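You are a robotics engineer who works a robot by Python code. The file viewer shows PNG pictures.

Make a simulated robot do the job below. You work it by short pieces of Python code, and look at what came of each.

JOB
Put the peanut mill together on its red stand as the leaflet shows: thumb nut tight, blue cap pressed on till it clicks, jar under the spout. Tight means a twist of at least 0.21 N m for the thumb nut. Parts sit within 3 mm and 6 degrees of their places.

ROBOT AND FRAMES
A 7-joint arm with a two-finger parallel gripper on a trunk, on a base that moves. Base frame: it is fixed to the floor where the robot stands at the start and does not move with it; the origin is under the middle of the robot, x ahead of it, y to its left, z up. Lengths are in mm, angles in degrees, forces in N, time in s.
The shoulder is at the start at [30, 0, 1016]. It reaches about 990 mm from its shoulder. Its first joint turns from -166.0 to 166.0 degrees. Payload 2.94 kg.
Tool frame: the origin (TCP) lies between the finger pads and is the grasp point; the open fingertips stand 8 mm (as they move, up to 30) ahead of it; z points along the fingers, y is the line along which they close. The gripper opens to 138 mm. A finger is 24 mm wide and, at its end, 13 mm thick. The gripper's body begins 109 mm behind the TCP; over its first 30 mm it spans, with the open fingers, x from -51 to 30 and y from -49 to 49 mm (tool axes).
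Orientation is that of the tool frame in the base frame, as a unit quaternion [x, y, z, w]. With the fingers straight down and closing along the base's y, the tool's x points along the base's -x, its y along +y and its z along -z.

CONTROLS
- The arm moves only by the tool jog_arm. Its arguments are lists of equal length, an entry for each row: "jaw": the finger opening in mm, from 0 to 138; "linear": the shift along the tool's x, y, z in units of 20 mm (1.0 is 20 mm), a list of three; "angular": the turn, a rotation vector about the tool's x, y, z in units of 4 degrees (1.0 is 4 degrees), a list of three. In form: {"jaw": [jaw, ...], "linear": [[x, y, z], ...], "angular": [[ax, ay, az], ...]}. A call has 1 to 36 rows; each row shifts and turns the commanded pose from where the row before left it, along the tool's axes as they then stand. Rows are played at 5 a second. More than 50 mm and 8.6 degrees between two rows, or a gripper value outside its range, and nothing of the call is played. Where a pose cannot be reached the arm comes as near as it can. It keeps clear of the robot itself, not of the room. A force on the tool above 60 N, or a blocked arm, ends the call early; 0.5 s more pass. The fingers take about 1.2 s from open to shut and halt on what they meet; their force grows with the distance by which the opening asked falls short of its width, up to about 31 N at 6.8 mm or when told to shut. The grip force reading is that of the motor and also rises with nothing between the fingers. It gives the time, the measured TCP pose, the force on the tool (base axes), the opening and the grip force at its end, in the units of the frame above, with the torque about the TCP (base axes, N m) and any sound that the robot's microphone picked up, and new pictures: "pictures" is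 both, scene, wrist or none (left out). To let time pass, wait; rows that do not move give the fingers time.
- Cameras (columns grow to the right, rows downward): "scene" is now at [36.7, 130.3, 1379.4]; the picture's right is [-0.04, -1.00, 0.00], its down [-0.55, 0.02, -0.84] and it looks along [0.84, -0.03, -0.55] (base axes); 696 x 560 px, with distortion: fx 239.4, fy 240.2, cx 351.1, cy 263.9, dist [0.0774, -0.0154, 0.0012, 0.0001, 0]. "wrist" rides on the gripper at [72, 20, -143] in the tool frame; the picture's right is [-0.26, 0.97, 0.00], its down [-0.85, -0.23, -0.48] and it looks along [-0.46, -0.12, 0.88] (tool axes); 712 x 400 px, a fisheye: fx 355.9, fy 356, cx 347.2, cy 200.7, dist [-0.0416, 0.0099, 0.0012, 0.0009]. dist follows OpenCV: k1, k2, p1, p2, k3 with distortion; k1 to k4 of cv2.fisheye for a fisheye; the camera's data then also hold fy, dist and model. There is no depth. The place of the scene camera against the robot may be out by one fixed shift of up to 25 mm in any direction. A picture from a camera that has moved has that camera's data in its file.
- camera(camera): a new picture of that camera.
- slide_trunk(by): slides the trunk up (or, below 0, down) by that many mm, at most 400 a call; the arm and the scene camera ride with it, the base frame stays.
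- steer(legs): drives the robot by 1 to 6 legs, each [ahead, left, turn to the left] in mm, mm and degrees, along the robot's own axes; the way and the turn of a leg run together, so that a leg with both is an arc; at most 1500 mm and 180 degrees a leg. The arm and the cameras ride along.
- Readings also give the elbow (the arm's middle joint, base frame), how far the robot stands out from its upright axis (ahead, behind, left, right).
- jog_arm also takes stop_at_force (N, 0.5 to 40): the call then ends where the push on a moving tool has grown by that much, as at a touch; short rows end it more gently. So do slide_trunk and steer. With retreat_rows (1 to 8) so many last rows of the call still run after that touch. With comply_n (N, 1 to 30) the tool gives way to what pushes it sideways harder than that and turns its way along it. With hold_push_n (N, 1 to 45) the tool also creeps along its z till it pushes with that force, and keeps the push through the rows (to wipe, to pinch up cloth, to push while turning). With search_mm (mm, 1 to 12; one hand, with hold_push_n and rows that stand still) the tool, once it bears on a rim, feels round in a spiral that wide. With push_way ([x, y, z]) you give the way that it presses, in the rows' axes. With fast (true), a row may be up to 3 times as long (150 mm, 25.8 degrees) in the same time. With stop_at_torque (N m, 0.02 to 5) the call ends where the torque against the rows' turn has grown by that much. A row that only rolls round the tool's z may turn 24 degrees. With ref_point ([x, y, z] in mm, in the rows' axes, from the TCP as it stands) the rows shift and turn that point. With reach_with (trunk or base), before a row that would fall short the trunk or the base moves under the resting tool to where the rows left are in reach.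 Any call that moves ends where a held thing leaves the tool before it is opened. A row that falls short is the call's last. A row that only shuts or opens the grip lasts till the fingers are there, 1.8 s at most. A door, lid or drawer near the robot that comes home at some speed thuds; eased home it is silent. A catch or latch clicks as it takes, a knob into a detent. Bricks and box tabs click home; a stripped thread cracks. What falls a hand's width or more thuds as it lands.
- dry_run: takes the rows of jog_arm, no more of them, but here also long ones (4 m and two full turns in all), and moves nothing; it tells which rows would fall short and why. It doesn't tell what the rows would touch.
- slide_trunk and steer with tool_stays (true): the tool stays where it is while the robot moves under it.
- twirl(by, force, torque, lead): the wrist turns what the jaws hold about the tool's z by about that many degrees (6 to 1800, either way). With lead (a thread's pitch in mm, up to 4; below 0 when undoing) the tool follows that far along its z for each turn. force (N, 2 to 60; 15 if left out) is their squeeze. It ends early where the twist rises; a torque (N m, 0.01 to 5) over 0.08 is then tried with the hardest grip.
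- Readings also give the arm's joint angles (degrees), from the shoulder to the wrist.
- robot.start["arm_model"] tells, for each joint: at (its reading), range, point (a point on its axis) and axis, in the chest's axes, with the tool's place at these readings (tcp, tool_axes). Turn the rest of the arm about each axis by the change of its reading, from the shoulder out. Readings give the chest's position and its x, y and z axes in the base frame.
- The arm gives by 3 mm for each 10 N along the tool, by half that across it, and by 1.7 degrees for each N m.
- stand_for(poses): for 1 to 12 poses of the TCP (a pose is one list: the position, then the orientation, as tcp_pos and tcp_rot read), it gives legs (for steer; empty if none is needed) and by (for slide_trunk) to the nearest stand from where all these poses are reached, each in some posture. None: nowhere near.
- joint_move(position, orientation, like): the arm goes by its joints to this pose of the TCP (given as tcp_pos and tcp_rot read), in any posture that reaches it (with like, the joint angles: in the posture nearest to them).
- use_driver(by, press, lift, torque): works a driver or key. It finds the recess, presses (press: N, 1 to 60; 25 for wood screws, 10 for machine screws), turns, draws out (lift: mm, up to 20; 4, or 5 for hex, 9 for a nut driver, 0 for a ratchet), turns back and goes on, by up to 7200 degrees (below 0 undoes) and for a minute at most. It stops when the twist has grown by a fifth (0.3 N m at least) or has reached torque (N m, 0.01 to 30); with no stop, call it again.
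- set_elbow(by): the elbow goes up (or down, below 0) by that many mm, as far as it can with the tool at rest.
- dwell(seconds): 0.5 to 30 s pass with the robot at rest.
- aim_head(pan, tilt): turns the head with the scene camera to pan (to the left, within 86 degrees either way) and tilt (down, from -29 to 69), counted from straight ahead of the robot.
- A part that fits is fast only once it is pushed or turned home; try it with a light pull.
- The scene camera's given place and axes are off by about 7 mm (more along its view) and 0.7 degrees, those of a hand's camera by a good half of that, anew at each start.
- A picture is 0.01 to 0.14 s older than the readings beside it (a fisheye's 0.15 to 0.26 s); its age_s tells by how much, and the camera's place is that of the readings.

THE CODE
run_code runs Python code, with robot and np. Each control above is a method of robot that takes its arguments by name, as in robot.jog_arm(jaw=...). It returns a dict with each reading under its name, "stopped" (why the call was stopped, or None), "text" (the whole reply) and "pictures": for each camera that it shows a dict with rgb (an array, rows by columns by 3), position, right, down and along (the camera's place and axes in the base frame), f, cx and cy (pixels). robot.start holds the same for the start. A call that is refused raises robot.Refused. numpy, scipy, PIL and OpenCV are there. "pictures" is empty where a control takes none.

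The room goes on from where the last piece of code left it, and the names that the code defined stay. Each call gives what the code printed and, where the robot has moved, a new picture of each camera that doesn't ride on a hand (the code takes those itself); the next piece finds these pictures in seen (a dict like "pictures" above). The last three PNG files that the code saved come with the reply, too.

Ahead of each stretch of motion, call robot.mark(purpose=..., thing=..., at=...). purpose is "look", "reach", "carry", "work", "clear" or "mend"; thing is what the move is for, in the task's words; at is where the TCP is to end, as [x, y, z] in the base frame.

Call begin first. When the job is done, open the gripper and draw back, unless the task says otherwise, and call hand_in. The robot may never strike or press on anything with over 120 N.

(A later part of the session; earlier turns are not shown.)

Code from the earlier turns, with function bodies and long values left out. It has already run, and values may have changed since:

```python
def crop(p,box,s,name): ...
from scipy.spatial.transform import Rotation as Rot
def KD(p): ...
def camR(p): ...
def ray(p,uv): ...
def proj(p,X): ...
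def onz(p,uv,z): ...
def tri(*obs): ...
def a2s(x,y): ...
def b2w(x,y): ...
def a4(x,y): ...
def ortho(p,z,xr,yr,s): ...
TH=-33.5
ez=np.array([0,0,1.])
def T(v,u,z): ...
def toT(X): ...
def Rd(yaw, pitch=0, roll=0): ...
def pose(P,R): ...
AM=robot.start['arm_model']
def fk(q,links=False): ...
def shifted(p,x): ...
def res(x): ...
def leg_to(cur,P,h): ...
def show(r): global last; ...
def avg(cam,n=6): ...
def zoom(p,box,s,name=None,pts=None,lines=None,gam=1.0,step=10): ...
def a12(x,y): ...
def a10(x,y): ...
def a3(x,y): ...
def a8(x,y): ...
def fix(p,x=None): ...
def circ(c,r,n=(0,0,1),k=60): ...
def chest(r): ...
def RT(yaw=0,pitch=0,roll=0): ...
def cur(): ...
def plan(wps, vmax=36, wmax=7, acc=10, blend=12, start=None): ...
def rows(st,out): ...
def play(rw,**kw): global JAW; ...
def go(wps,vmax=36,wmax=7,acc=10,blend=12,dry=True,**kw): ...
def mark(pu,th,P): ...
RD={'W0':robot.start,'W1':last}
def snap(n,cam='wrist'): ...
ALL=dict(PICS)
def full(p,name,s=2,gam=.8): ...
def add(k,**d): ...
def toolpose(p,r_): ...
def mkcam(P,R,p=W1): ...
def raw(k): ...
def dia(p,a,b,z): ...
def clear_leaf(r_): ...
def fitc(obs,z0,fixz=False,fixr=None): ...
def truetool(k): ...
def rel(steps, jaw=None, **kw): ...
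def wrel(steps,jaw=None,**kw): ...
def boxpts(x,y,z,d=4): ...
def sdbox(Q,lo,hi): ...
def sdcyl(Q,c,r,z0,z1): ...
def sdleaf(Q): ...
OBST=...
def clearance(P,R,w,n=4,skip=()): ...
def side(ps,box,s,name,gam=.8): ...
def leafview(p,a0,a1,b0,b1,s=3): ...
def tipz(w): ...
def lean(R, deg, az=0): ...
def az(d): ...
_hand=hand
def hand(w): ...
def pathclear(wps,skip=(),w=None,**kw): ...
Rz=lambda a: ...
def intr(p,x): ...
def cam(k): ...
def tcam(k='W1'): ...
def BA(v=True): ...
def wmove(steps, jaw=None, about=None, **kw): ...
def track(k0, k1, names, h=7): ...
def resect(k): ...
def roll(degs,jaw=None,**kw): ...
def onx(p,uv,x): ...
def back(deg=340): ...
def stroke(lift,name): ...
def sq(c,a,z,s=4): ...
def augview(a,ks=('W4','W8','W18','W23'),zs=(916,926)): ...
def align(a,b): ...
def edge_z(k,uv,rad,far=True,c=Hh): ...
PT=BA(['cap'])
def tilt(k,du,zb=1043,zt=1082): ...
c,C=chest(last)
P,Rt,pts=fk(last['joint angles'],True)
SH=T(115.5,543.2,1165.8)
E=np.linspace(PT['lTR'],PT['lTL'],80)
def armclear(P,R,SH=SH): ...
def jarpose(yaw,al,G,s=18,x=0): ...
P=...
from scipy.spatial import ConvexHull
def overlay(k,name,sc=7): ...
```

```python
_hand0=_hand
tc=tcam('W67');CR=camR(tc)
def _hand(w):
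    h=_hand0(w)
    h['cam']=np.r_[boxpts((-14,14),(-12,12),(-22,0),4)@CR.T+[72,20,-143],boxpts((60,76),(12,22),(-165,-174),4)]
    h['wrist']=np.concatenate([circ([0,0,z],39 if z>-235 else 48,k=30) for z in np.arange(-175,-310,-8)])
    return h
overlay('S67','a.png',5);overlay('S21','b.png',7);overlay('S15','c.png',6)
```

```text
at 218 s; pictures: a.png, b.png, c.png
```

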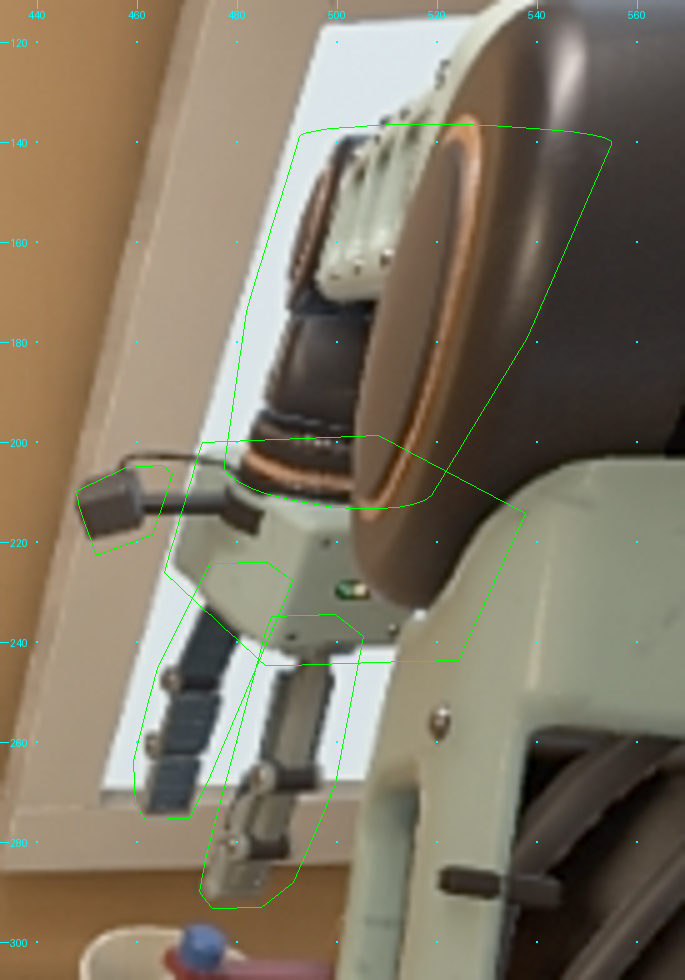

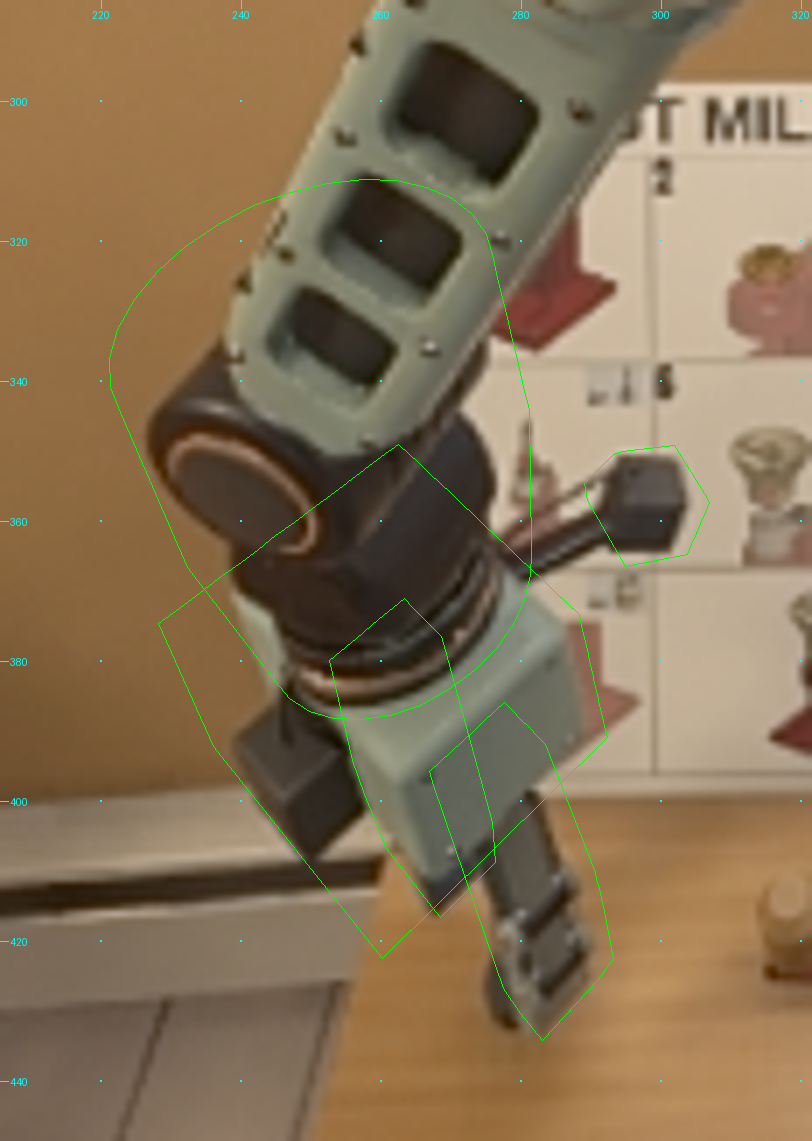

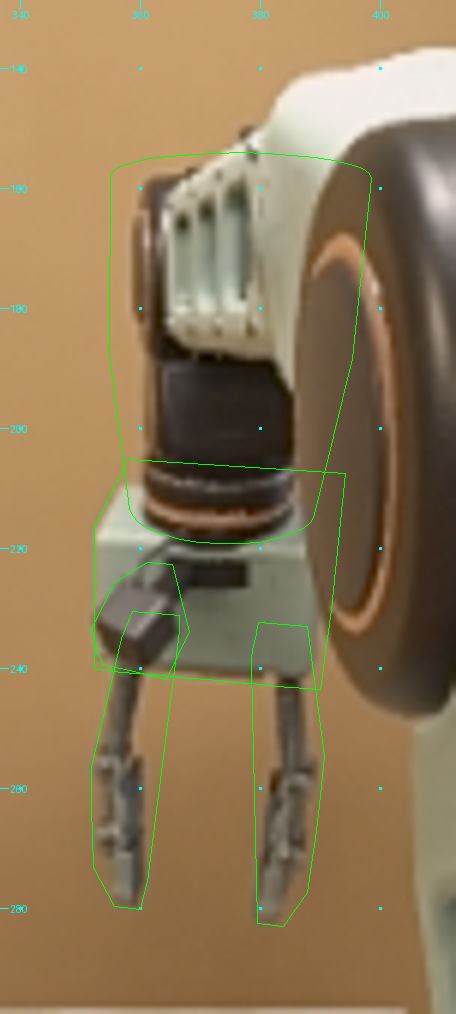

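```python
_hand1=_hand
import functools
@functools.lru_cache(None)
def _hc(w):
    h=_hand1(w)
    h['body']=np.r_[boxpts((-30,30),(-49,49),(-109,-170),6),boxpts((-51,-30),(-28,28),(-109,-155),6),boxpts((-44,-30),(-15,15),(-155,-178),6)]
    return h
def _hand(w): return dict(_hc(round(w)))
overlay('S21','b.png',6)
def sdcone(Q):
    rr=np.hypot(Q[:,0]-620,Q[:,1]-313.6);z=Q[:,2]
    side_=((rr-56)*36-(z-1019)*23)/np.hypot(36,23)
    return np.maximum.reduce([side_,z-1022,rr-56,983-z])
OBST['hopper']=lambda Q:np.minimum(sdcone(Q),sdcyl(Q,(620,313.6),33,948,985))
OBST['auger']=lambda Q:sdcyl(Q,(620,312),12,1020,1060)
OBST['jar']=lambda Q:sdcyl(Q,(798.5,877),29,777,846)
c=cam('S67');zoom(ALL['S67'],(425,285,505,385),9,'a.png',gam=.8,lines=[proj(c,circ(T(620,313.6,z),rr)) for z,rr in ((1020,56),(983,33),(948,33),(905,37.5),(872,37.5))])
for yaw in (15,22,30):
    for al in (14,17,20):
        o=[]
        for zc in (802,815):
            P,R=jarpose(yaw,al,T(798.5,877,zc),s=27)
            up=min(clearance(P+[0,0,dz],R,66,1,skip=('jar',))[0]+(dz,) for dz in range(0,70,10))
            vm=max(v for v in range(540,621) if clearance(*jarpose(0,al,T(v,313.6,zc+10),s=27),64,1,skip=('table',))[0][0]>=7)
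            print(yaw,al,zc,armclear(P,R),armclear(P,R,SH+[0,0,50]),clearance(P,R,66,2,skip=('jar',)),'up',up,'set at',vm)
```

```text
15 14 802 (693, 29) (700, 30) [(18.1, 'f+', 'table'), (18.1, 'f-', 'table')] up (7.1, 'cam', 'leaf', 60) set at 561
15 14 815 (692, 40) (698, 41) [(21.4, 'f-', 'wall'), (21.9, 'body', 'wall')] up (0.6, 'cam', 'leaf', 60) set at 553
15 17 802 (679, 22) (687, 22) [(10.8, 'wrist', 'leaf'), (17.5, 'f+', 'table')] up (3.8, 'cam', 'leaf', 60) set at 571
15 17 815 (678, 33) (684, 34) [(18.3, 'wrist', 'leaf'), (21.4, 'f-', 'wall')] up (-2.4, 'cam', 'leaf', 60) set at 563
15 20 802 (665, 11) (673, 12) [(0.2, 'wrist', 'leaf'), (17.0, 'f+', 'table')] up (0.0, 'cam', 'leaf', 60) set at 578
15 20 815 (664, 22) (671, 22) [(6.3, 'wrist', 'leaf'), (21.4, 'f-', 'wall')] up (-2.5, 'cam', 'leaf', 60) set at 573
22 14 802 (692, 30) (699, 31) [(15.6, 'f-', 'wall'), (18.1, 'f+', 'table')] up (7.9, 'cam', 'leaf', 60) set at 561
22 14 815 (691, 42) (697, 43) [(15.6, 'f-', 'wall'), (19.3, 'body', 'wall')] up (1.4, 'cam', 'leaf', 60) set at 553
22 17 802 (678, 23) (685, 24) [(14.1, 'wrist', 'leaf'), (16.5, 'f-', 'wall')] up (5.0, 'cam', 'leaf', 60) set at 571
22 17 815 (676, 35) (683, 35) [(16.5, 'f-', 'wall'), (20.4, 'wrist', 'leaf')] up (-1.5, 'cam', 'leaf', 60) set at 563
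22 20 802 (663, 14) (672, 14) [(2.4, 'wrist', 'leaf'), (16.5, 'f-', 'wall')] up (2.4, 'wrist', 'leaf', 0) set at 578
22 20 815 (662, 25) (669, 25) [(8.4, 'wrist', 'leaf'), (16.5, 'f-', 'wall')] up (-2.4, 'cam', 'leaf', 60) set at 573
30 14 802 (692, 32) (699, 33) [(9.1, 'f-', 'wall'), (16.7, 'body', 'wall')] up (9.1, 'f-', 'wall', 0) set at 561
30 14 815 (691, 43) (697, 45) [(9.1, 'f-', 'wall'), (16.7, 'body', 'wall')] up (4.4, 'cam', 'leaf', 60) set at 553
30 17 802 (678, 26) (685, 27) [(10.2, 'f-', 'wall'), (17.5, 'f+', 'table')] up (8.5, 'cam', 'leaf', 60) set at 571
30 17 815 (676, 37) (683, 38) [(10.2, 'f-', 'wall'), (23.3, 'body', 'wall')] up (2.0, 'cam', 'leaf', 60) set at 563
30 20 802 (663, 17) (671, 18) [(6.9, 'wrist', 'leaf'), (11.3, 'f-', 'wall')] up (6.5, 'cam', 'leaf', 60) set at 578
30 20 815 (662, 28) (669, 29) [(11.3, 'f-', 'wall'), (12.4, 'wrist', 'leaf')] up (0.1, 'cam', 'leaf', 60) set at 573
at 218 s; pictures: b.png, a.png
```

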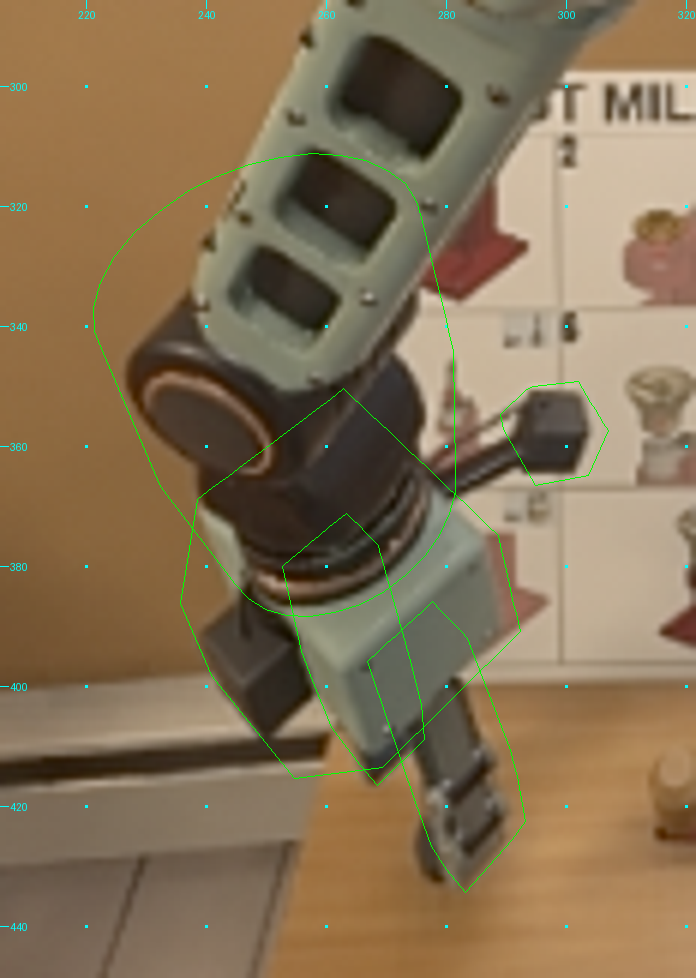

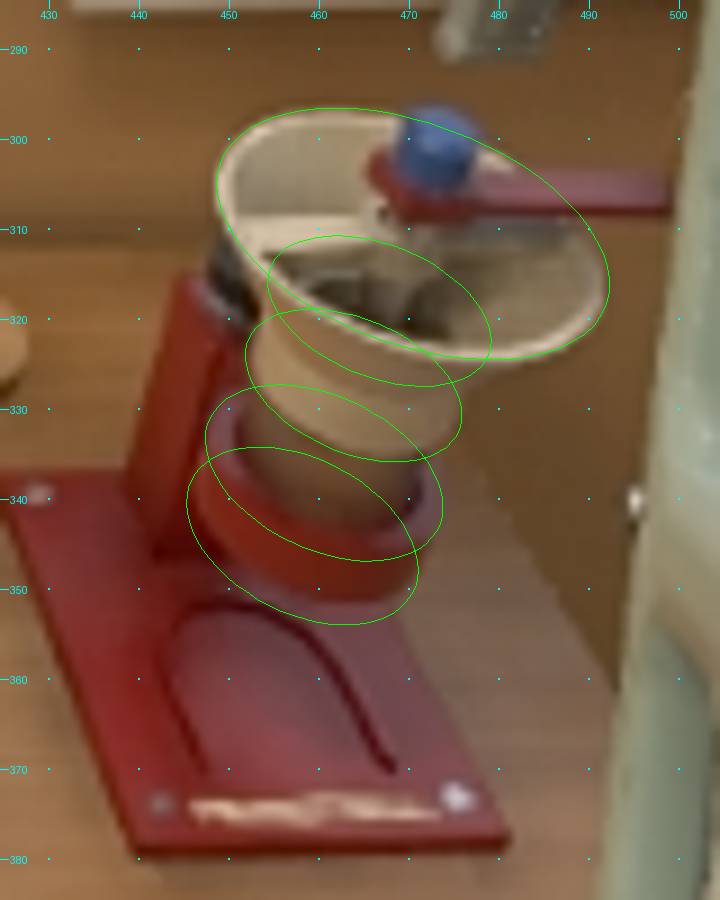

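```python
from scipy.optimize import minimize
def best(z,u=None,w=70,x0=(775,800,60,8)):
    def f(x):
        P=T(x[0],u or x[1],z);R=RT(x[2],x[3]);d,a=armclear(P,R)
        c=np.array([k[0] for k in clearance(P,R,w,6)]+[a])
        return 2*np.log(np.exp(-c/2).sum())+max(0,d-695)+.02*abs(x[2]-50)
    s=minimize(f,x0,method='Nelder-Mead',options=dict(maxfev=250,initial_simplex=np.array(x0)+np.r_[np.zeros((1,4)),np.diag([6,10,8,3])]));x=s.x;P=T(x[0],u or x[1],z);R=RT(x[2],x[3]);print(z,u,x.round(1),armclear(P,R),clearance(P,R,w,3))
for z,u in ((1040,700),(960,760),(905,800),(890,830),(885,860)): best(z,u)
wps=[(T(690,560,1150),RT(30,0),70),(T(752,690,1085),RT(62,2),70),(T(768,760,975),RT(66,6),70),(T(776,803,900),RT(62,9),70)]
print(pathclear(wps,vmax=40,wmax=8,blend=20))
rw=rows(*plan(wps,vmax=40,wmax=8,blend=20));print(len(rw['jaw']))
print(robot.dry_run(**rw)['text'])
```

```text
1040 700 [ 753.6 1088.6   -0.6   15.5] (602, 219) [(71.1, 'f+', 'leaf'), (71.8, 'f+', 'wall'), (72.2, 'body', 'wall')]
960 760 [750.3 807.2  89.1   2. ] (671, 164) [(35.7, 'f-', 'wall'), (35.8, 'f+', 'leaf'), (45.3, 'body', 'wall')]
905 800 [749.8 818.2  88.5   8. ] (670, 113) [(35.5, 'body', 'leaf'), (35.5, 'f-', 'wall'), (44.9, 'f-', 'jar')]
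890 830 [760.9 820.4  68.5   3.4] (695, 97) [(22.9, 'f-', 'jar'), (23.5, 'f-', 'wall'), (24.7, 'cam', 'leaf')]
885 860 [776.7 805.   48.7  12.9] (678, 85) [(11.3, 'f-', 'jar'), (13.2, 'f-', 'wall'), (13.5, 'cam', 'leaf')]
([((10.2, 'f-', 'wall'), 28), ((10.6, 'f-', 'wall'), 27), ((11.6, 'f-', 'wall'), 26), ((13.4, 'f-', 'wall'), 25), ((16.0, 'f-', 'wall'), 24)], 29)
29
every row is in reach
at 218 s; pictures: scene
```

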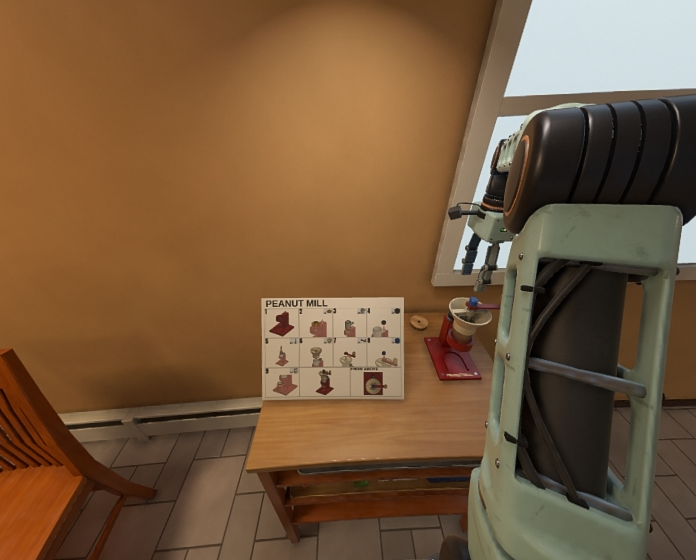

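```python
wps=[(T(700,570,1145),RT(25,0),72),(T(750,690,1085),RT(66,1),72),(T(757,765,975),RT(74,4),72),(T(762,812,892),RT(70,7),72)]
pc=pathclear(wps,vmax=38,wmax=8,blend=20);print(pc)
assert pc[0][0][0][0]>17
mark('reach','jar',T(792,874,832))
r=go(wps,vmax=38,wmax=8,blend=20)
print(clear_leaf(r))
p=snap('W68');full(p,'a.png')
s=snap('S68','scene');zoom(s,(435,270,525,345),12,'b.png',gam=.8);zoom(s,(200,180,380,340),6,'c.png',gam=.8,step=20)
```

```text
([((21.8, 'f-', 'wall'), 29), ((22.0, 'f-', 'wall'), 28), ((22.7, 'f-', 'wall'), 27), ((23.8, 'f-', 'wall'), 26), ((25.3, 'f-', 'wall'), 25)], 30)
stop: None | vuz [760.89 813.5  892.4 ] ypr [70.3   7.11 -0.07] F [-0.02  0.94  0.1 ] M [-0.05 -0.06 -0.04] w 71.5 0.0 q [-12.5, 68.5, 21.2, 47.1, -16.2, 62.1, -43.4]
   joints allow a turn about the tool's z of [230.0, -140.0]
104.56479002463016
at 225 s; pictures: scene, a.png, b.png, c.png
```

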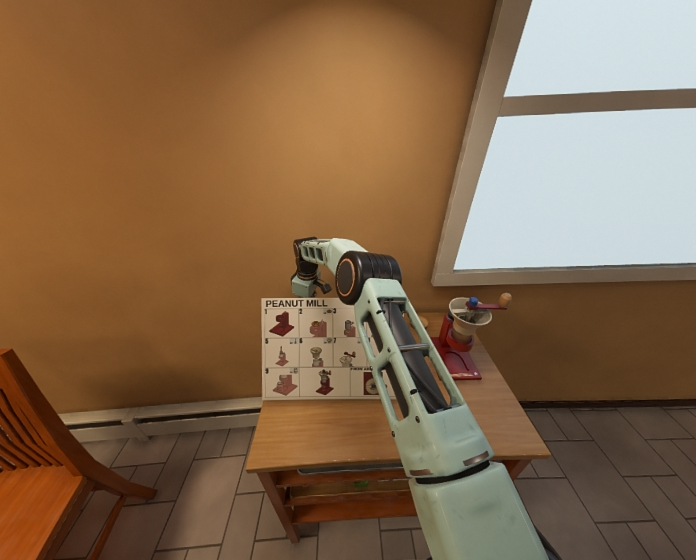

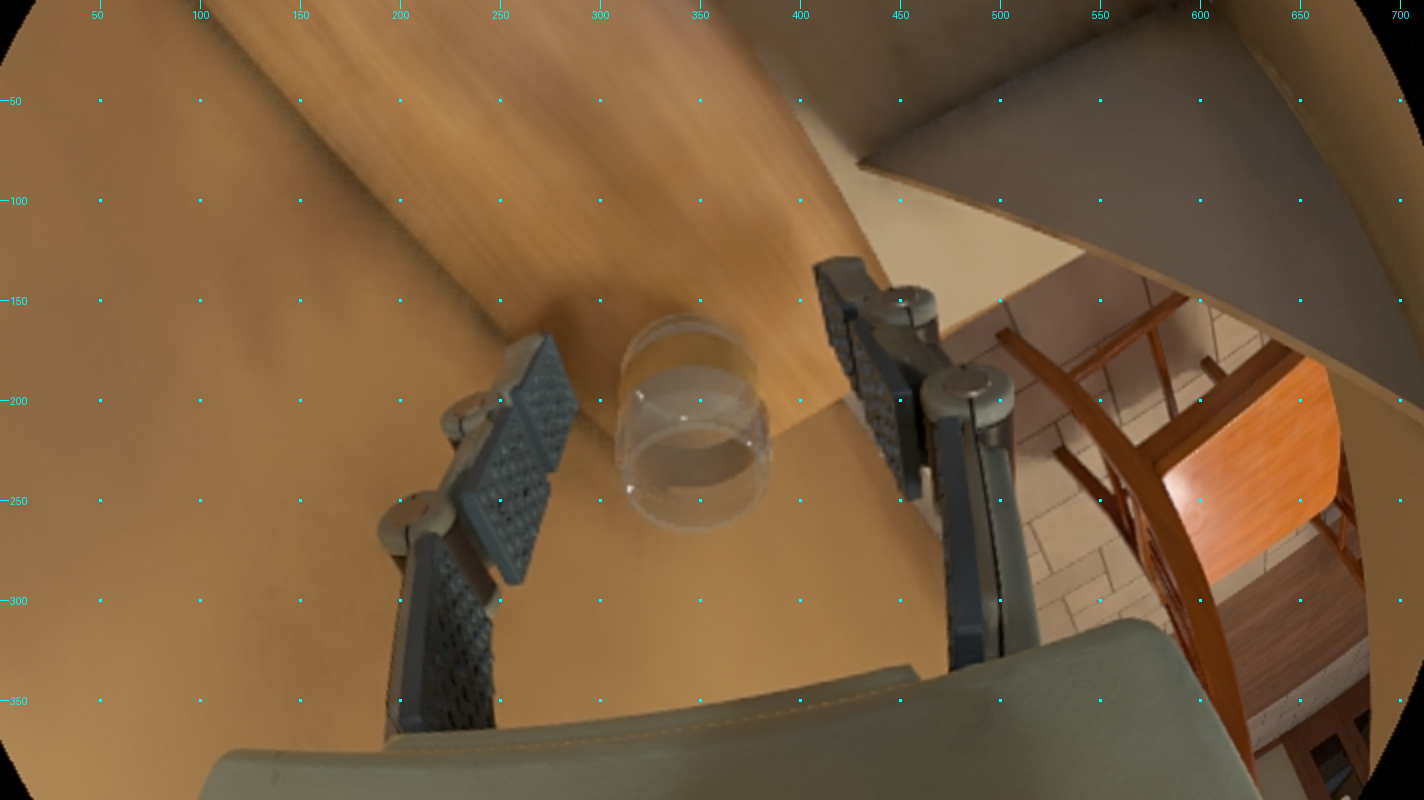

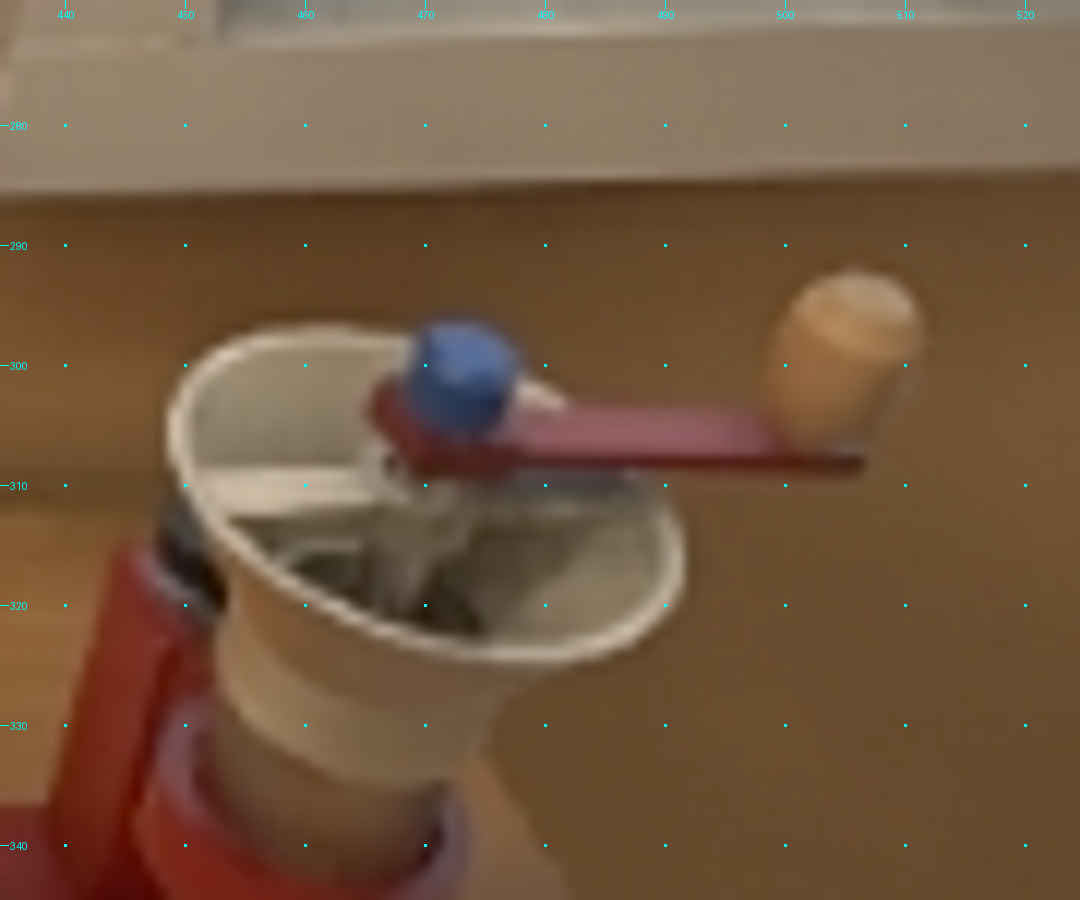

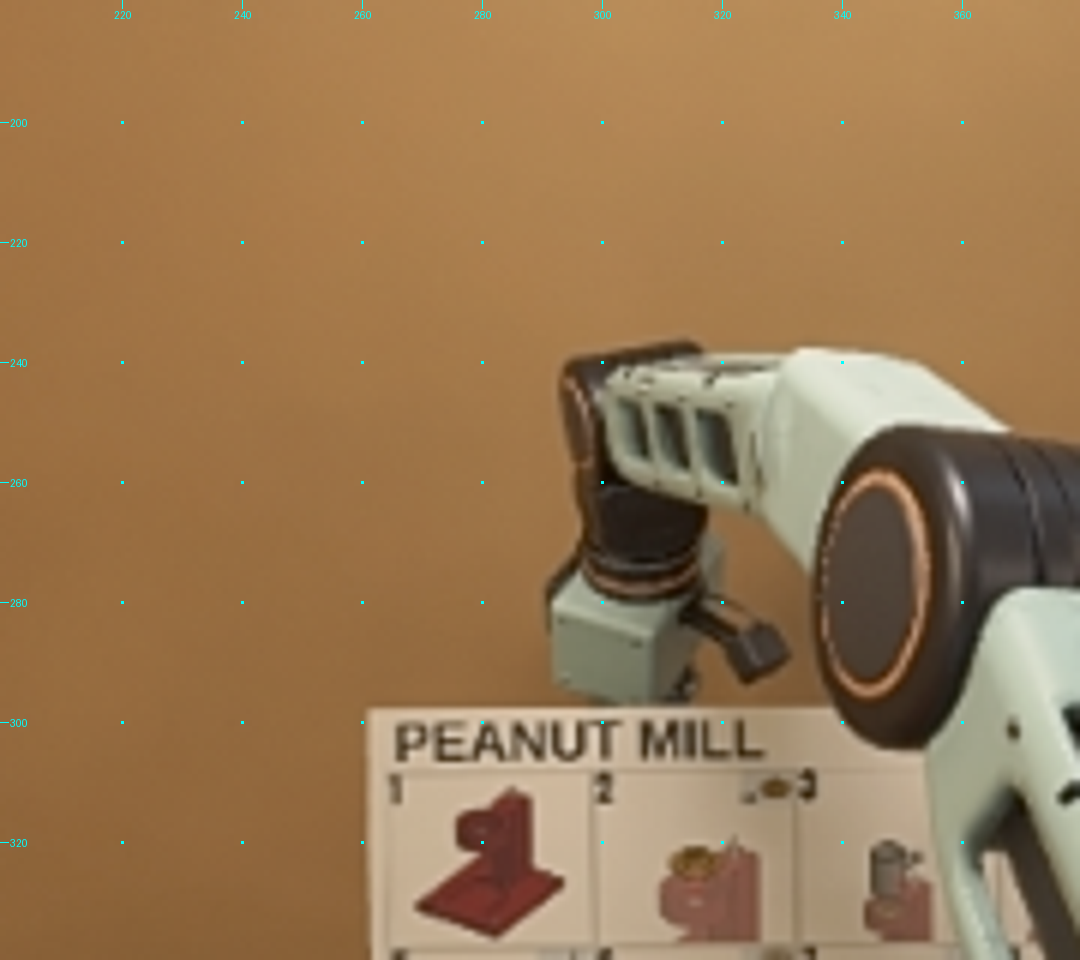

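```python
c=cam('W68');c16=cam('W16')
F0=onz(c,np.array(b2w(859,163)),782);print('fin foot',toT(F0),toT(onz(c16,np.array(b2w(1036,318)),782)))
print('fin base',toT(onz(c,np.array(b2w(1100,28)),782)),toT(onz(c16,np.array(b2w(1312,103)),782)))
a_=PT['lTL']-PT['lTR'];a_/=np.linalg.norm(a_)
def onplane(c,uv,P0,n):
    d=ray(c,np.array(uv,float));o=np.array(c['position']);return o+d*((P0-o)@n)/(d@n)
print([toT(onplane(c,b2w(*q),F0,a_)).round() for q in ((1000,213),(1190,295),(1330,365),(1420,415))])
print([toT(onplane(c16,b2w(*q),F0,a_)).round() for q in ((1185,397),(1300,462),(1420,535))])
print('wall',[toT(onz(c,np.array(b2w(*q)),780)).round(1) for q in ((205,10),(300,117),(400,230),(505,340),(600,432))])
print('left edge',[toT(onz(c,np.array(b2w(*q)),780)).round(1) for q in ((775,437),(842,400),(945,335),(1080,256))])
print('foot edge',[toT(onz(c,np.array(b2w(*q)),782)).round(1) for q in ((715,2),(800,120),(890,282))])
zoom(ALL['W68'],(290,145,400,280),8,'a.png',gam=.8,lines=[proj(c,circ(T(798.5,877,z),rr)) for z,rr in ((780,28),(844,25))])
cs=cam('S68');ev=T(1,0,0)
for q in ((479,307.3),(490,307.5),(498,307.6),(506,307.8)):print(toT(onplane(cs,q,T(613.5,0,0),ev)))
zoom(ALL['S68'],(460,288,515,318),22,'b.png',gam=.8,lines=[proj(cs,np.array([T(613.5+(313-u)*.02,u,1037-(313-u)*np.tan(np.radians(t))) for u in (300,270,225)])) for t in (0,6)])
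```

```text
fin foot [694.1  832.11 782.  ] [693.45 835.56 782.  ]
fin base [578.06 832.08 782.  ] [519.76 839.63 782.  ]
[array([672., 833., 863.]), array([654., 833., 927.]), array([643., 834., 962.]), array([637., 834., 981.])]
[array([671., 833., 870.]), array([658., 833., 917.]), array([645., 834., 957.])]
wall [array([851.4, 621.4, 780. ]), array([850.3, 687.1, 780. ]), array([850.7, 750.2, 780. ]), array([850.1, 814. , 780. ]), array([848.3, 874.7, 780. ])]
left edge [array([786.7, 923.6, 780. ]), array([751.8, 923.8, 780. ]), array([697.7, 920.8, 780. ]), array([625.5, 921.2, 780. ])]
foot edge [array([704.9, 753.9, 782. ]), array([704.1, 806.2, 782. ]), array([707.4, 882.7, 782. ])]
[ 613.5   294.6  1034.62]
[ 613.5   263.9  1033.29]
[ 613.5   241.71 1032.51]
[ 613.5   219.46 1031.37]
at 225 s; pictures: a.png, b.png
```

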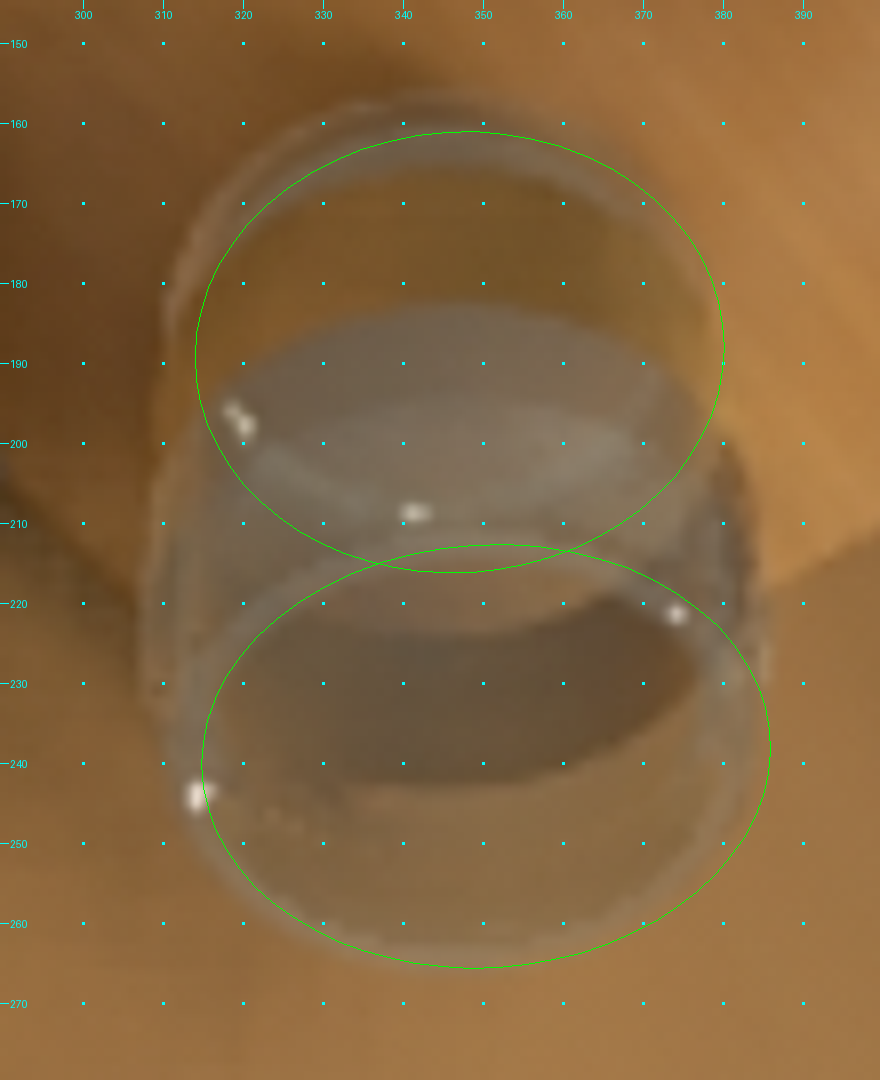

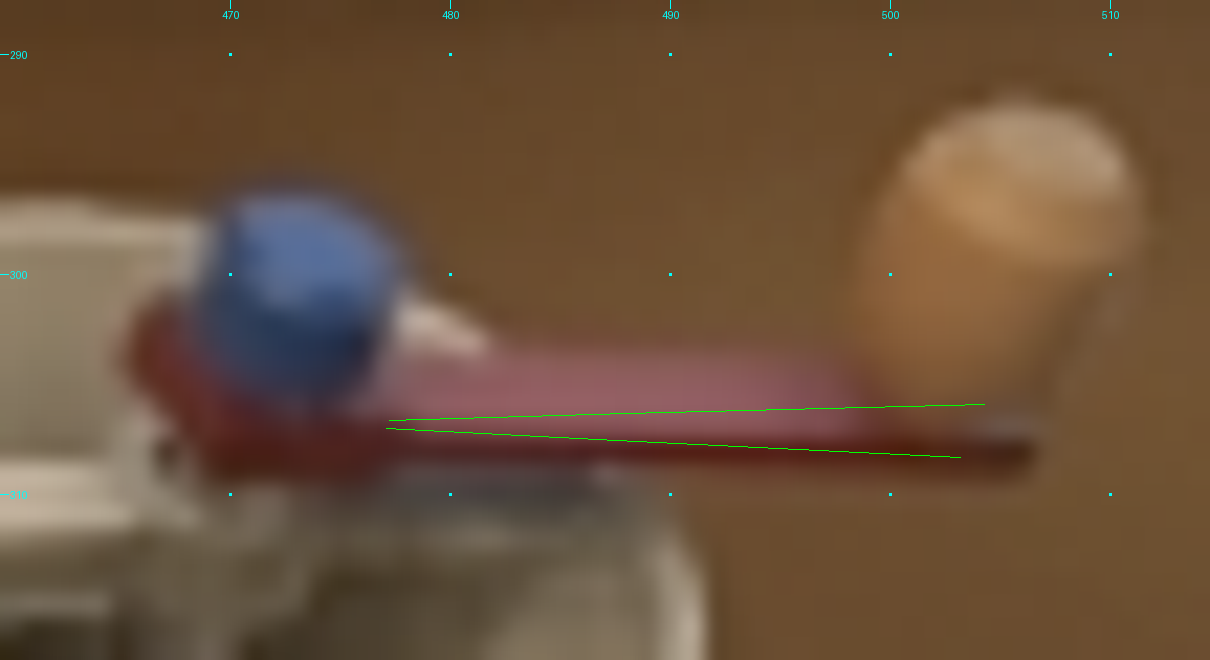

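```python
rim68=[(311,238),(346,210.5),(383,238),(347,266.5),(320,258.3),(374,257),(320,220),(372,218.5)]
bot68=[(345,156),(311,182),(319.5,166),(369.5,166),(378,180),(333,158)]
for z in (842,846,850): fitc([(c,rim68)],z,fixz=True)
for z in (780,784): fitc([(c,bot68)],z,fixz=True)
fitc([(c,rim68),(c16,[(425.5,313),(455,287.5),(455,329.5),(435,326.5),(435,296),(470,325)])],844)
fitc([(c,bot68),(c16,[(413.5,257),(419,243.5),(430,234.5),(440,231.5),(461,233.5)])],782)
def sdfin(Q):
    e=((Q[:,0]-696)*199+(Q[:,2]-782)*57)/np.hypot(199,57);d=np.abs(Q[:,1]-835)-4
    return np.where((e>0)&(d>0),np.hypot(e,d),np.maximum(e,d))
OBST['fin']=sdfin
```

```text
circle [801.35 876.86 842.  ] dia 52.39 rms 0.39
circle [799.41 873.81 846.  ] dia 51.27 rms 0.38
circle [797.47 870.77 850.  ] dia 50.15 rms 0.38
circle [797.95 872.3  780.  ] dia 56.5 rms 0.2
circle [796.55 870.09 784.  ] dia 55.6 rms 0.2
circle [793.86 865.8  856.49] dia 48.6 rms 0.66
circle [793.02 864.44 794.06] dia 53.15 rms 0.21
at 225 s; pictures: none, as the robot has not moved
```

```python
JC=(797,871)
OBST['jar']=lambda Q:np.minimum(sdcyl(Q,JC,28,777,842),sdcyl(Q,JC,25.3,777,851))
OBST['wall']=lambda Q:854-(Q[:,1]-337)*.015-Q[:,0]
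for yaw in (25,32,38,44):
    for al in (12,14,16):
        P,R=jarpose(yaw,al,T(*JC,808),s=27,x=2);P2,R2=jarpose(yaw,al,T(*JC,864),s=27,x=-2)
        print(yaw,al,'G',armclear(P,R),clearance(P,R,68,2,skip=('jar','table')),'H',armclear(P2,R2),clearance(P2,R2,68,3))
```

```text
25 12 G (699, 39) [(14.3, 'f-', 'wall'), (16.0, 'body', 'wall')] H (692, 89) [(7.3, 'cam', 'leaf'), (12.1, 'f+', 'jar'), (12.1, 'f-', 'jar')]
25 14 G (689, 37) [(15.1, 'f-', 'wall'), (20.6, 'body', 'wall')] H (682, 85) [(5.3, 'cam', 'leaf'), (11.9, 'f+', 'jar'), (11.9, 'f-', 'jar')]
25 16 G (679, 33) [(15.2, 'cam', 'fin'), (15.8, 'f-', 'wall')] H (672, 80) [(3.5, 'cam', 'leaf'), (11.7, 'f+', 'jar'), (11.7, 'f-', 'jar')]
32 12 G (699, 40) [(8.9, 'f-', 'wall'), (14.3, 'body', 'wall')] H (693, 90) [(10.4, 'cam', 'leaf'), (12.1, 'f+', 'jar'), (12.1, 'f-', 'jar')]
32 14 G (690, 39) [(9.6, 'f-', 'wall'), (18.7, 'body', 'wall')] H (683, 87) [(8.7, 'cam', 'leaf'), (11.9, 'f+', 'jar'), (11.9, 'f-', 'jar')]
32 16 G (680, 35) [(10.3, 'f-', 'wall'), (17.2, 'cam', 'fin')] H (673, 82) [(7.1, 'cam', 'leaf'), (11.7, 'f+', 'jar'), (11.7, 'f-', 'jar')]
38 12 G (701, 40) [(4.6, 'f-', 'wall'), (13.3, 'body', 'wall')] H (694, 90) [(7.8, 'f-', 'wall'), (12.1, 'f+', 'jar'), (12.1, 'f-', 'jar')]
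38 14 G (691, 40) [(5.3, 'f-', 'wall'), (17.3, 'body', 'wall')] H (684, 88) [(8.4, 'f-', 'wall'), (11.9, 'f+', 'jar'), (11.9, 'f-', 'jar')]
38 16 G (681, 37) [(6.0, 'f-', 'wall'), (21.4, 'body', 'wall')] H (674, 84) [(9.0, 'f-', 'wall'), (11.7, 'cam', 'leaf'), (11.7, 'f+', 'jar')]
44 12 G (702, 41) [(0.9, 'f-', 'wall'), (12.6, 'body', 'wall')] H (696, 91) [(3.8, 'f-', 'wall'), (12.1, 'f+', 'jar'), (12.1, 'f-', 'jar')]
44 14 G (693, 41) [(1.5, 'f-', 'wall'), (16.3, 'body', 'wall')] H (686, 89) [(4.4, 'f-', 'wall'), (11.9, 'f+', 'jar'), (11.9, 'f-', 'jar')]
44 16 G (684, 39) [(2.1, 'f-', 'wall'), (20.0, 'body', 'wall')] H (677, 86) [(4.9, 'f-', 'wall'), (11.7, 'f+', 'jar'), (11.7, 'f-', 'jar')]
at 225 s; pictures: none, as the robot has not moved
```

```python
cands=[]
for v in (778,781,784,787):
    for yaw in (36,40,44):
        for al in (11.5,13):
            P=T(v,860,891);R=RT(yaw,al);cands.append((clearance(P,R,70,1)[0],v,yaw,al,armclear(P,R)))
cands.sort(reverse=True);print(cands[:6])
_,v,yaw,al,_=[k for k in cands if k[2]<=40][0]
wps=[(T(v,860,891),RT(yaw,al),70)]
pc=pathclear(wps,vmax=16,wmax=6,acc=6);print(pc)
assert pc[0][0][0][0]>9
mark('reach','jar',T(791,868,834))
r=go(wps,vmax=16,wmax=6,acc=6,stop_at_force=4)
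print(clear_leaf(r))
p=snap('W69');full(p,'a.png');c=cam('W69')
zoom(p,(280,80,420,230),7,'b.png',gam=.8,lines=[proj(c,circ(T(*JC,z),rr)) for z,rr in ((782.5,28),(850,25.2))])
s=snap('S69','scene');zoom(s,(240,220,360,330),8,'c.png',gam=.8,step=20)
```

```text
[((10.8, 'f-', 'wall'), 784, 44, 11.5, (689, 93)), ((10.7, 'f-', 'wall'), 784, 44, 13, (682, 91)), ((10.2, 'cam', 'leaf'), 781, 44, 11.5, (686, 92)), ((10.1, 'f-', 'wall'), 787, 40, 11.5, (690, 92)), ((10.0, 'f-', 'wall'), 787, 40, 13, (684, 91)), ((9.6, 'cam', 'leaf'), 784, 40, 11.5, (687, 92))]
([((10.1, 'f-', 'wall'), 7), ((10.4, 'f-', 'wall'), 6), ((11.2, 'f-', 'wall'), 5), ((12.4, 'f-', 'wall'), 4), ((14.8, 'cam', 'leaf'), 3)], 8)
stop: None | vuz [785.79 859.6  891.4 ] ypr [39.74 11.48 -0.17] F [-0.14  0.75  0.1 ] M [-0.01  0.02 -0.02] w 71.5 0.0 q [-19.3, 71.2, 14.5, 40.7, -12.3, 58.1, -11.7]
   joints allow a turn about the tool's z of [200.0, -170.0]
96.44376459144638
at 227 s; pictures: scene, a.png, b.png, c.png
```

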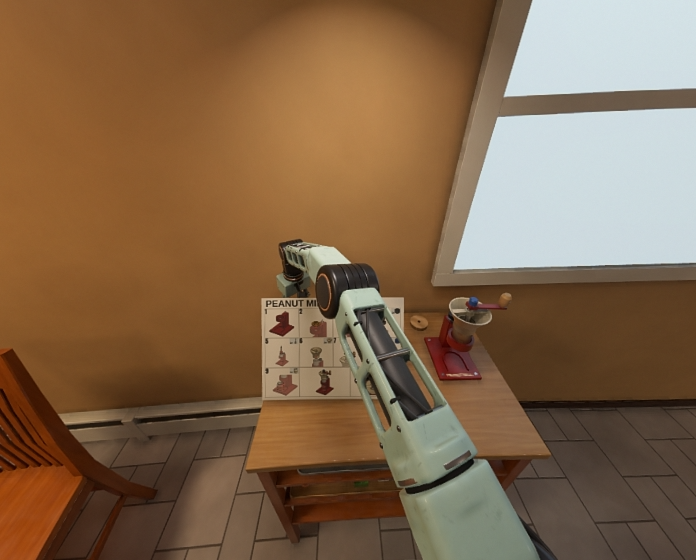

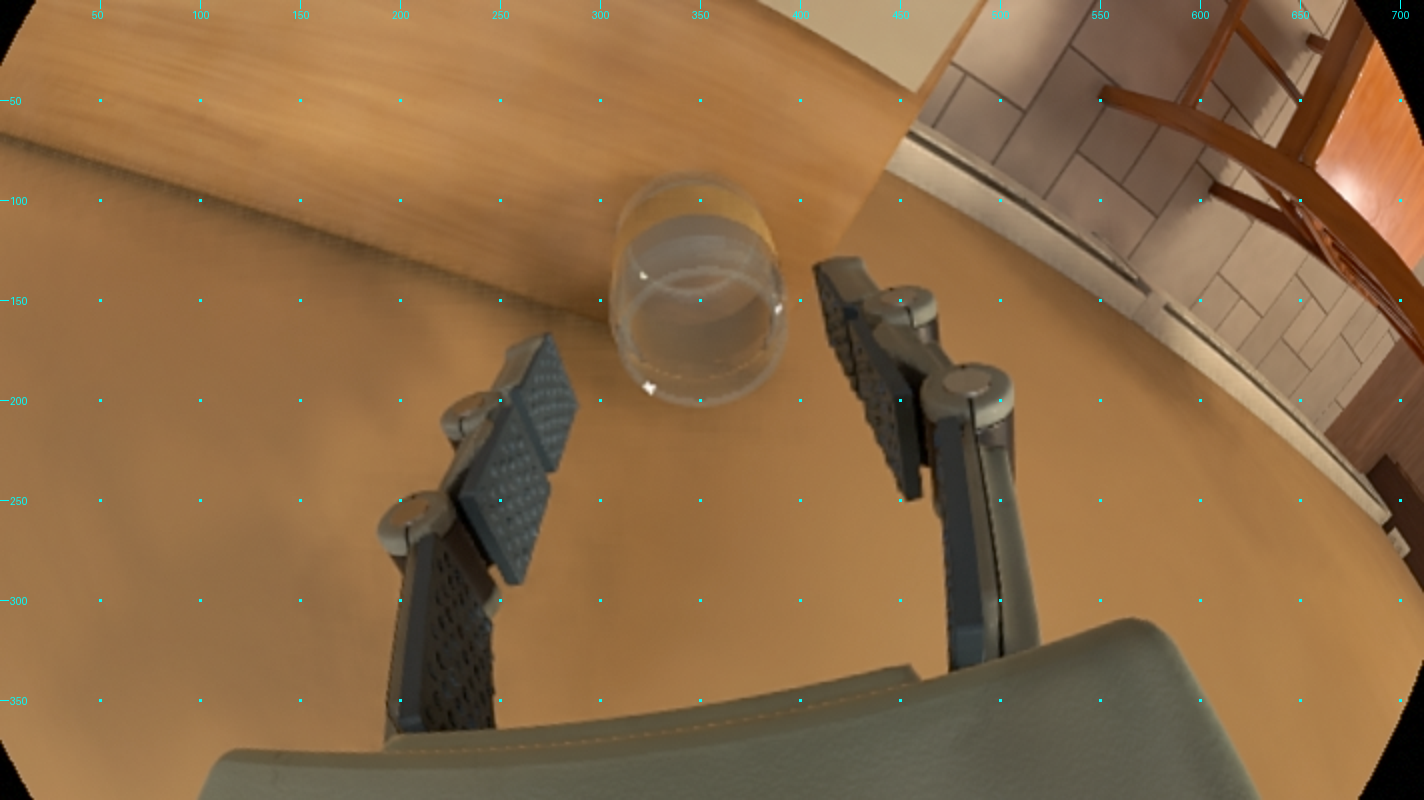

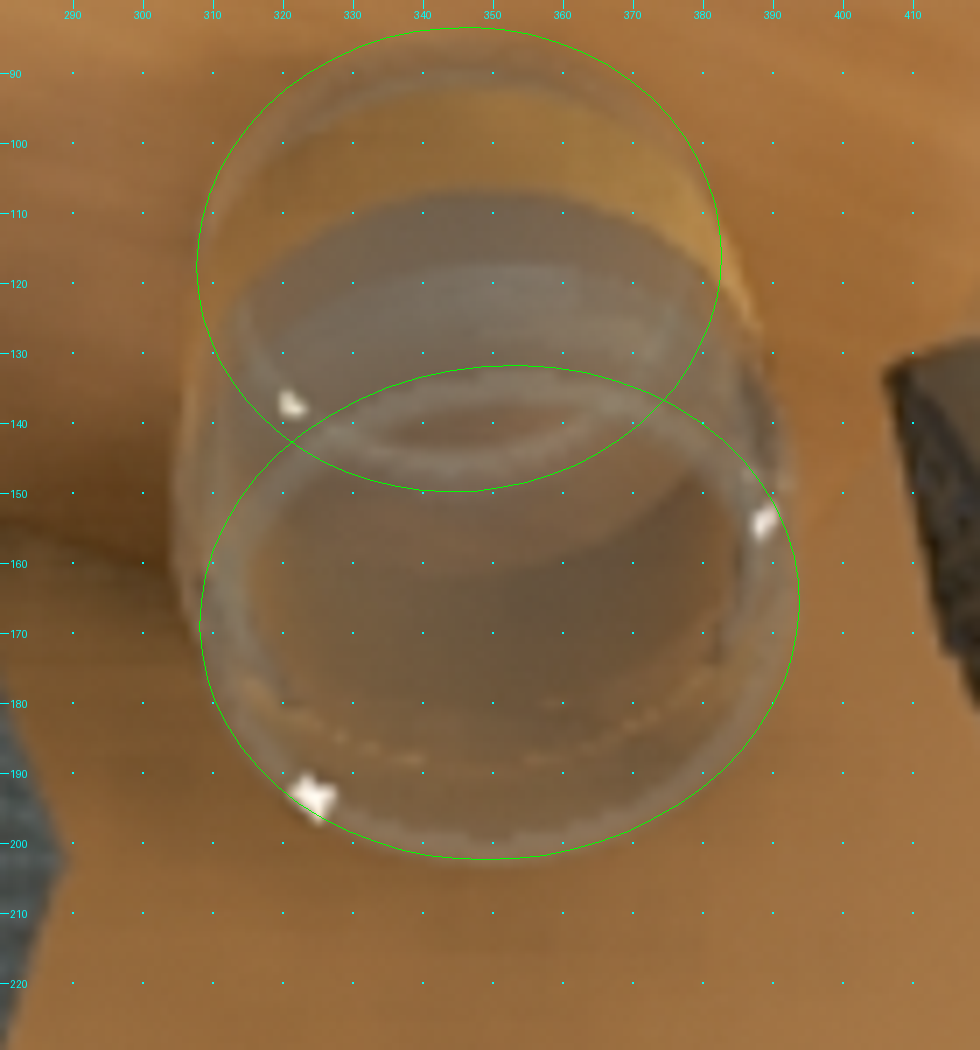

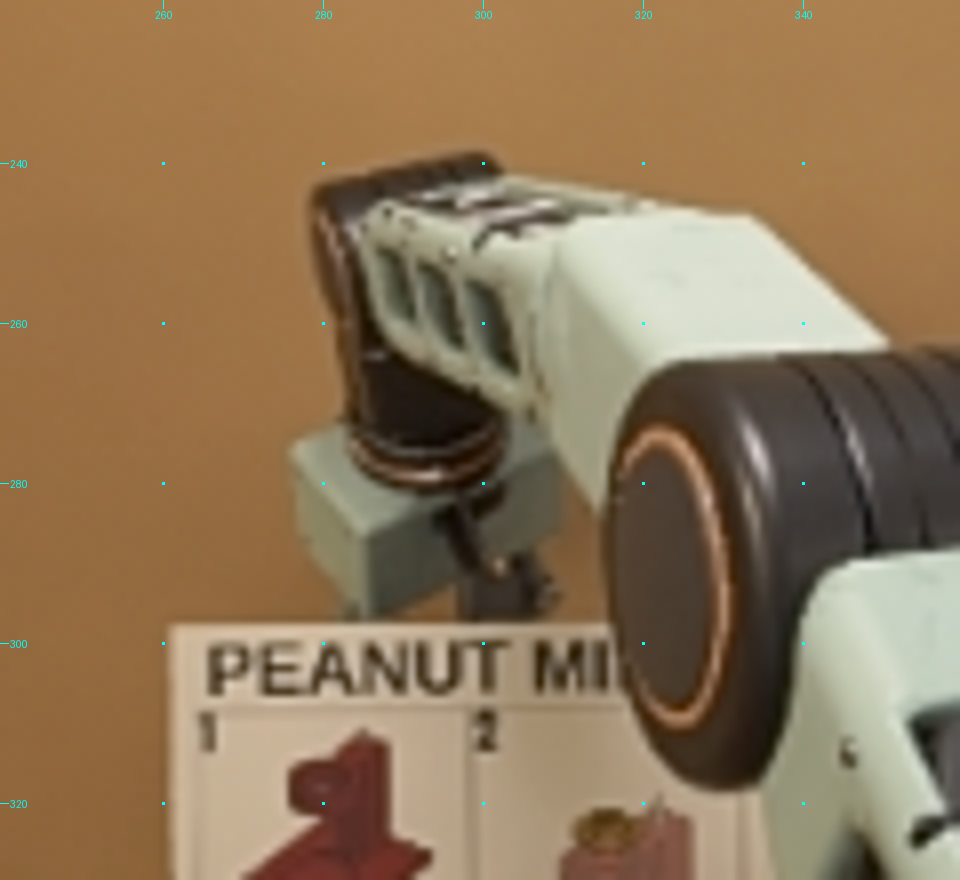

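```python
rim69=[(308,168),(350,133),(391.5,167),(349,203),(320,144),(380,143),(380,191),(320,192)]
bot69=[(346,85.5),(308.3,114),(318,96),(372,95),(381,110)]
Xr,_=fitc([(cam('W68'),rim68),(cam('W69'),rim69)],848)
fitc([(cam('W68'),bot68),(cam('W69'),bot69)],782)
for z in (843,846,849):fitc([(cam('W69'),rim69)],z,fixz=True)
for z in (779,782):fitc([(cam('W69'),bot69)],z,fixz=True)
print('wall',[toT(onz(c,np.array(b2w(*q)),780)).round(1) for q in ((100,158),(300,220),(500,290),(605,322))], toT(truetool('W69')[0]))
```

```text
circle [797.3  870.43 850.45] dia 49.68 rms 0.39
circle [797.67 871.19 781.73] dia 55.48 rms 0.45
circle [801.87 873.09 843.  ] dia 51.48 rms 0.3
circle [800.05 872.02 846.  ] dia 50.61 rms 0.29
circle [798.23 870.96 849.  ] dia 49.75 rms 0.29
circle [799.75 872.23 779.  ] dia 56.4 rms 0.08
circle [798.43 871.46 782.  ] dia 55.7 rms 0.08
wall [array([844.1, 610.8, 780. ]), array([845.1, 721.5, 780. ]), array([847.9, 811. , 780. ]), array([846.6, 855.6, 780. ])] [785.33 859.74 891.37]
at 227 s; pictures: none, as the robot has not moved
```

```python
JC=(798,871.1)
PG,RG=jarpose(26,14,T(*JC,811),s=27,x=1.5);print(toT(PG))
P1,R1=jarpose(35,12.5,T(*JC,848),s=27,x=-2.5)
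wps=[(P1,R1,71),(PG,RG,68)]
pc=pathclear(wps,vmax=12,wmax=4,acc=6,skip=('jar',));print(pc,pathclear(wps,vmax=12,wmax=4,acc=6)[0][:2],armclear(PG,RG))
assert pc[0][0][0][0]>6.5
r=go(wps,vmax=12,wmax=4,acc=6,stop_at_force=3.5)
print(clear_leaf(r))
p=snap('W70');full(p,'a.png');c=cam('W70')
zoom(p,(260,100,440,290),6,'b.png',gam=.8,lines=[proj(c,circ(T(*JC,z),rr)) for z,rr in ((782,28),(850,25))])
s=snap('S70','scene');zoom(s,(240,220,360,330),8,'c.png',gam=.8,step=20)
```

```text
[793.44 868.87 837.56]
([((9.5, 'f-', 'wall'), 1), ((9.7, 'f-', 'wall'), 2), ((10.8, 'f-', 'wall'), 3), ((11.0, 'f-', 'wall'), 0), ((12.4, 'f-', 'wall'), 4)], 7) [((6.0, 'f+', 'jar'), 5), ((6.0, 'f+', 'jar'), 6)] (689, 40)
stop: None | vuz [794.23 870.22 837.8 ] ypr [26.51 13.95 -0.42] F [ 0.58  0.39 -0.1 ] M [0.   0.   0.01] w 68.6 0.0 q [-22.4, 75.9, 9.9, 39.9, -11.8, 50.9, 3.4]
   joints allow a turn about the tool's z of [180.0, -190.0]
45.01017039146272
at 230 s; pictures: scene, a.png, b.png, c.png
```

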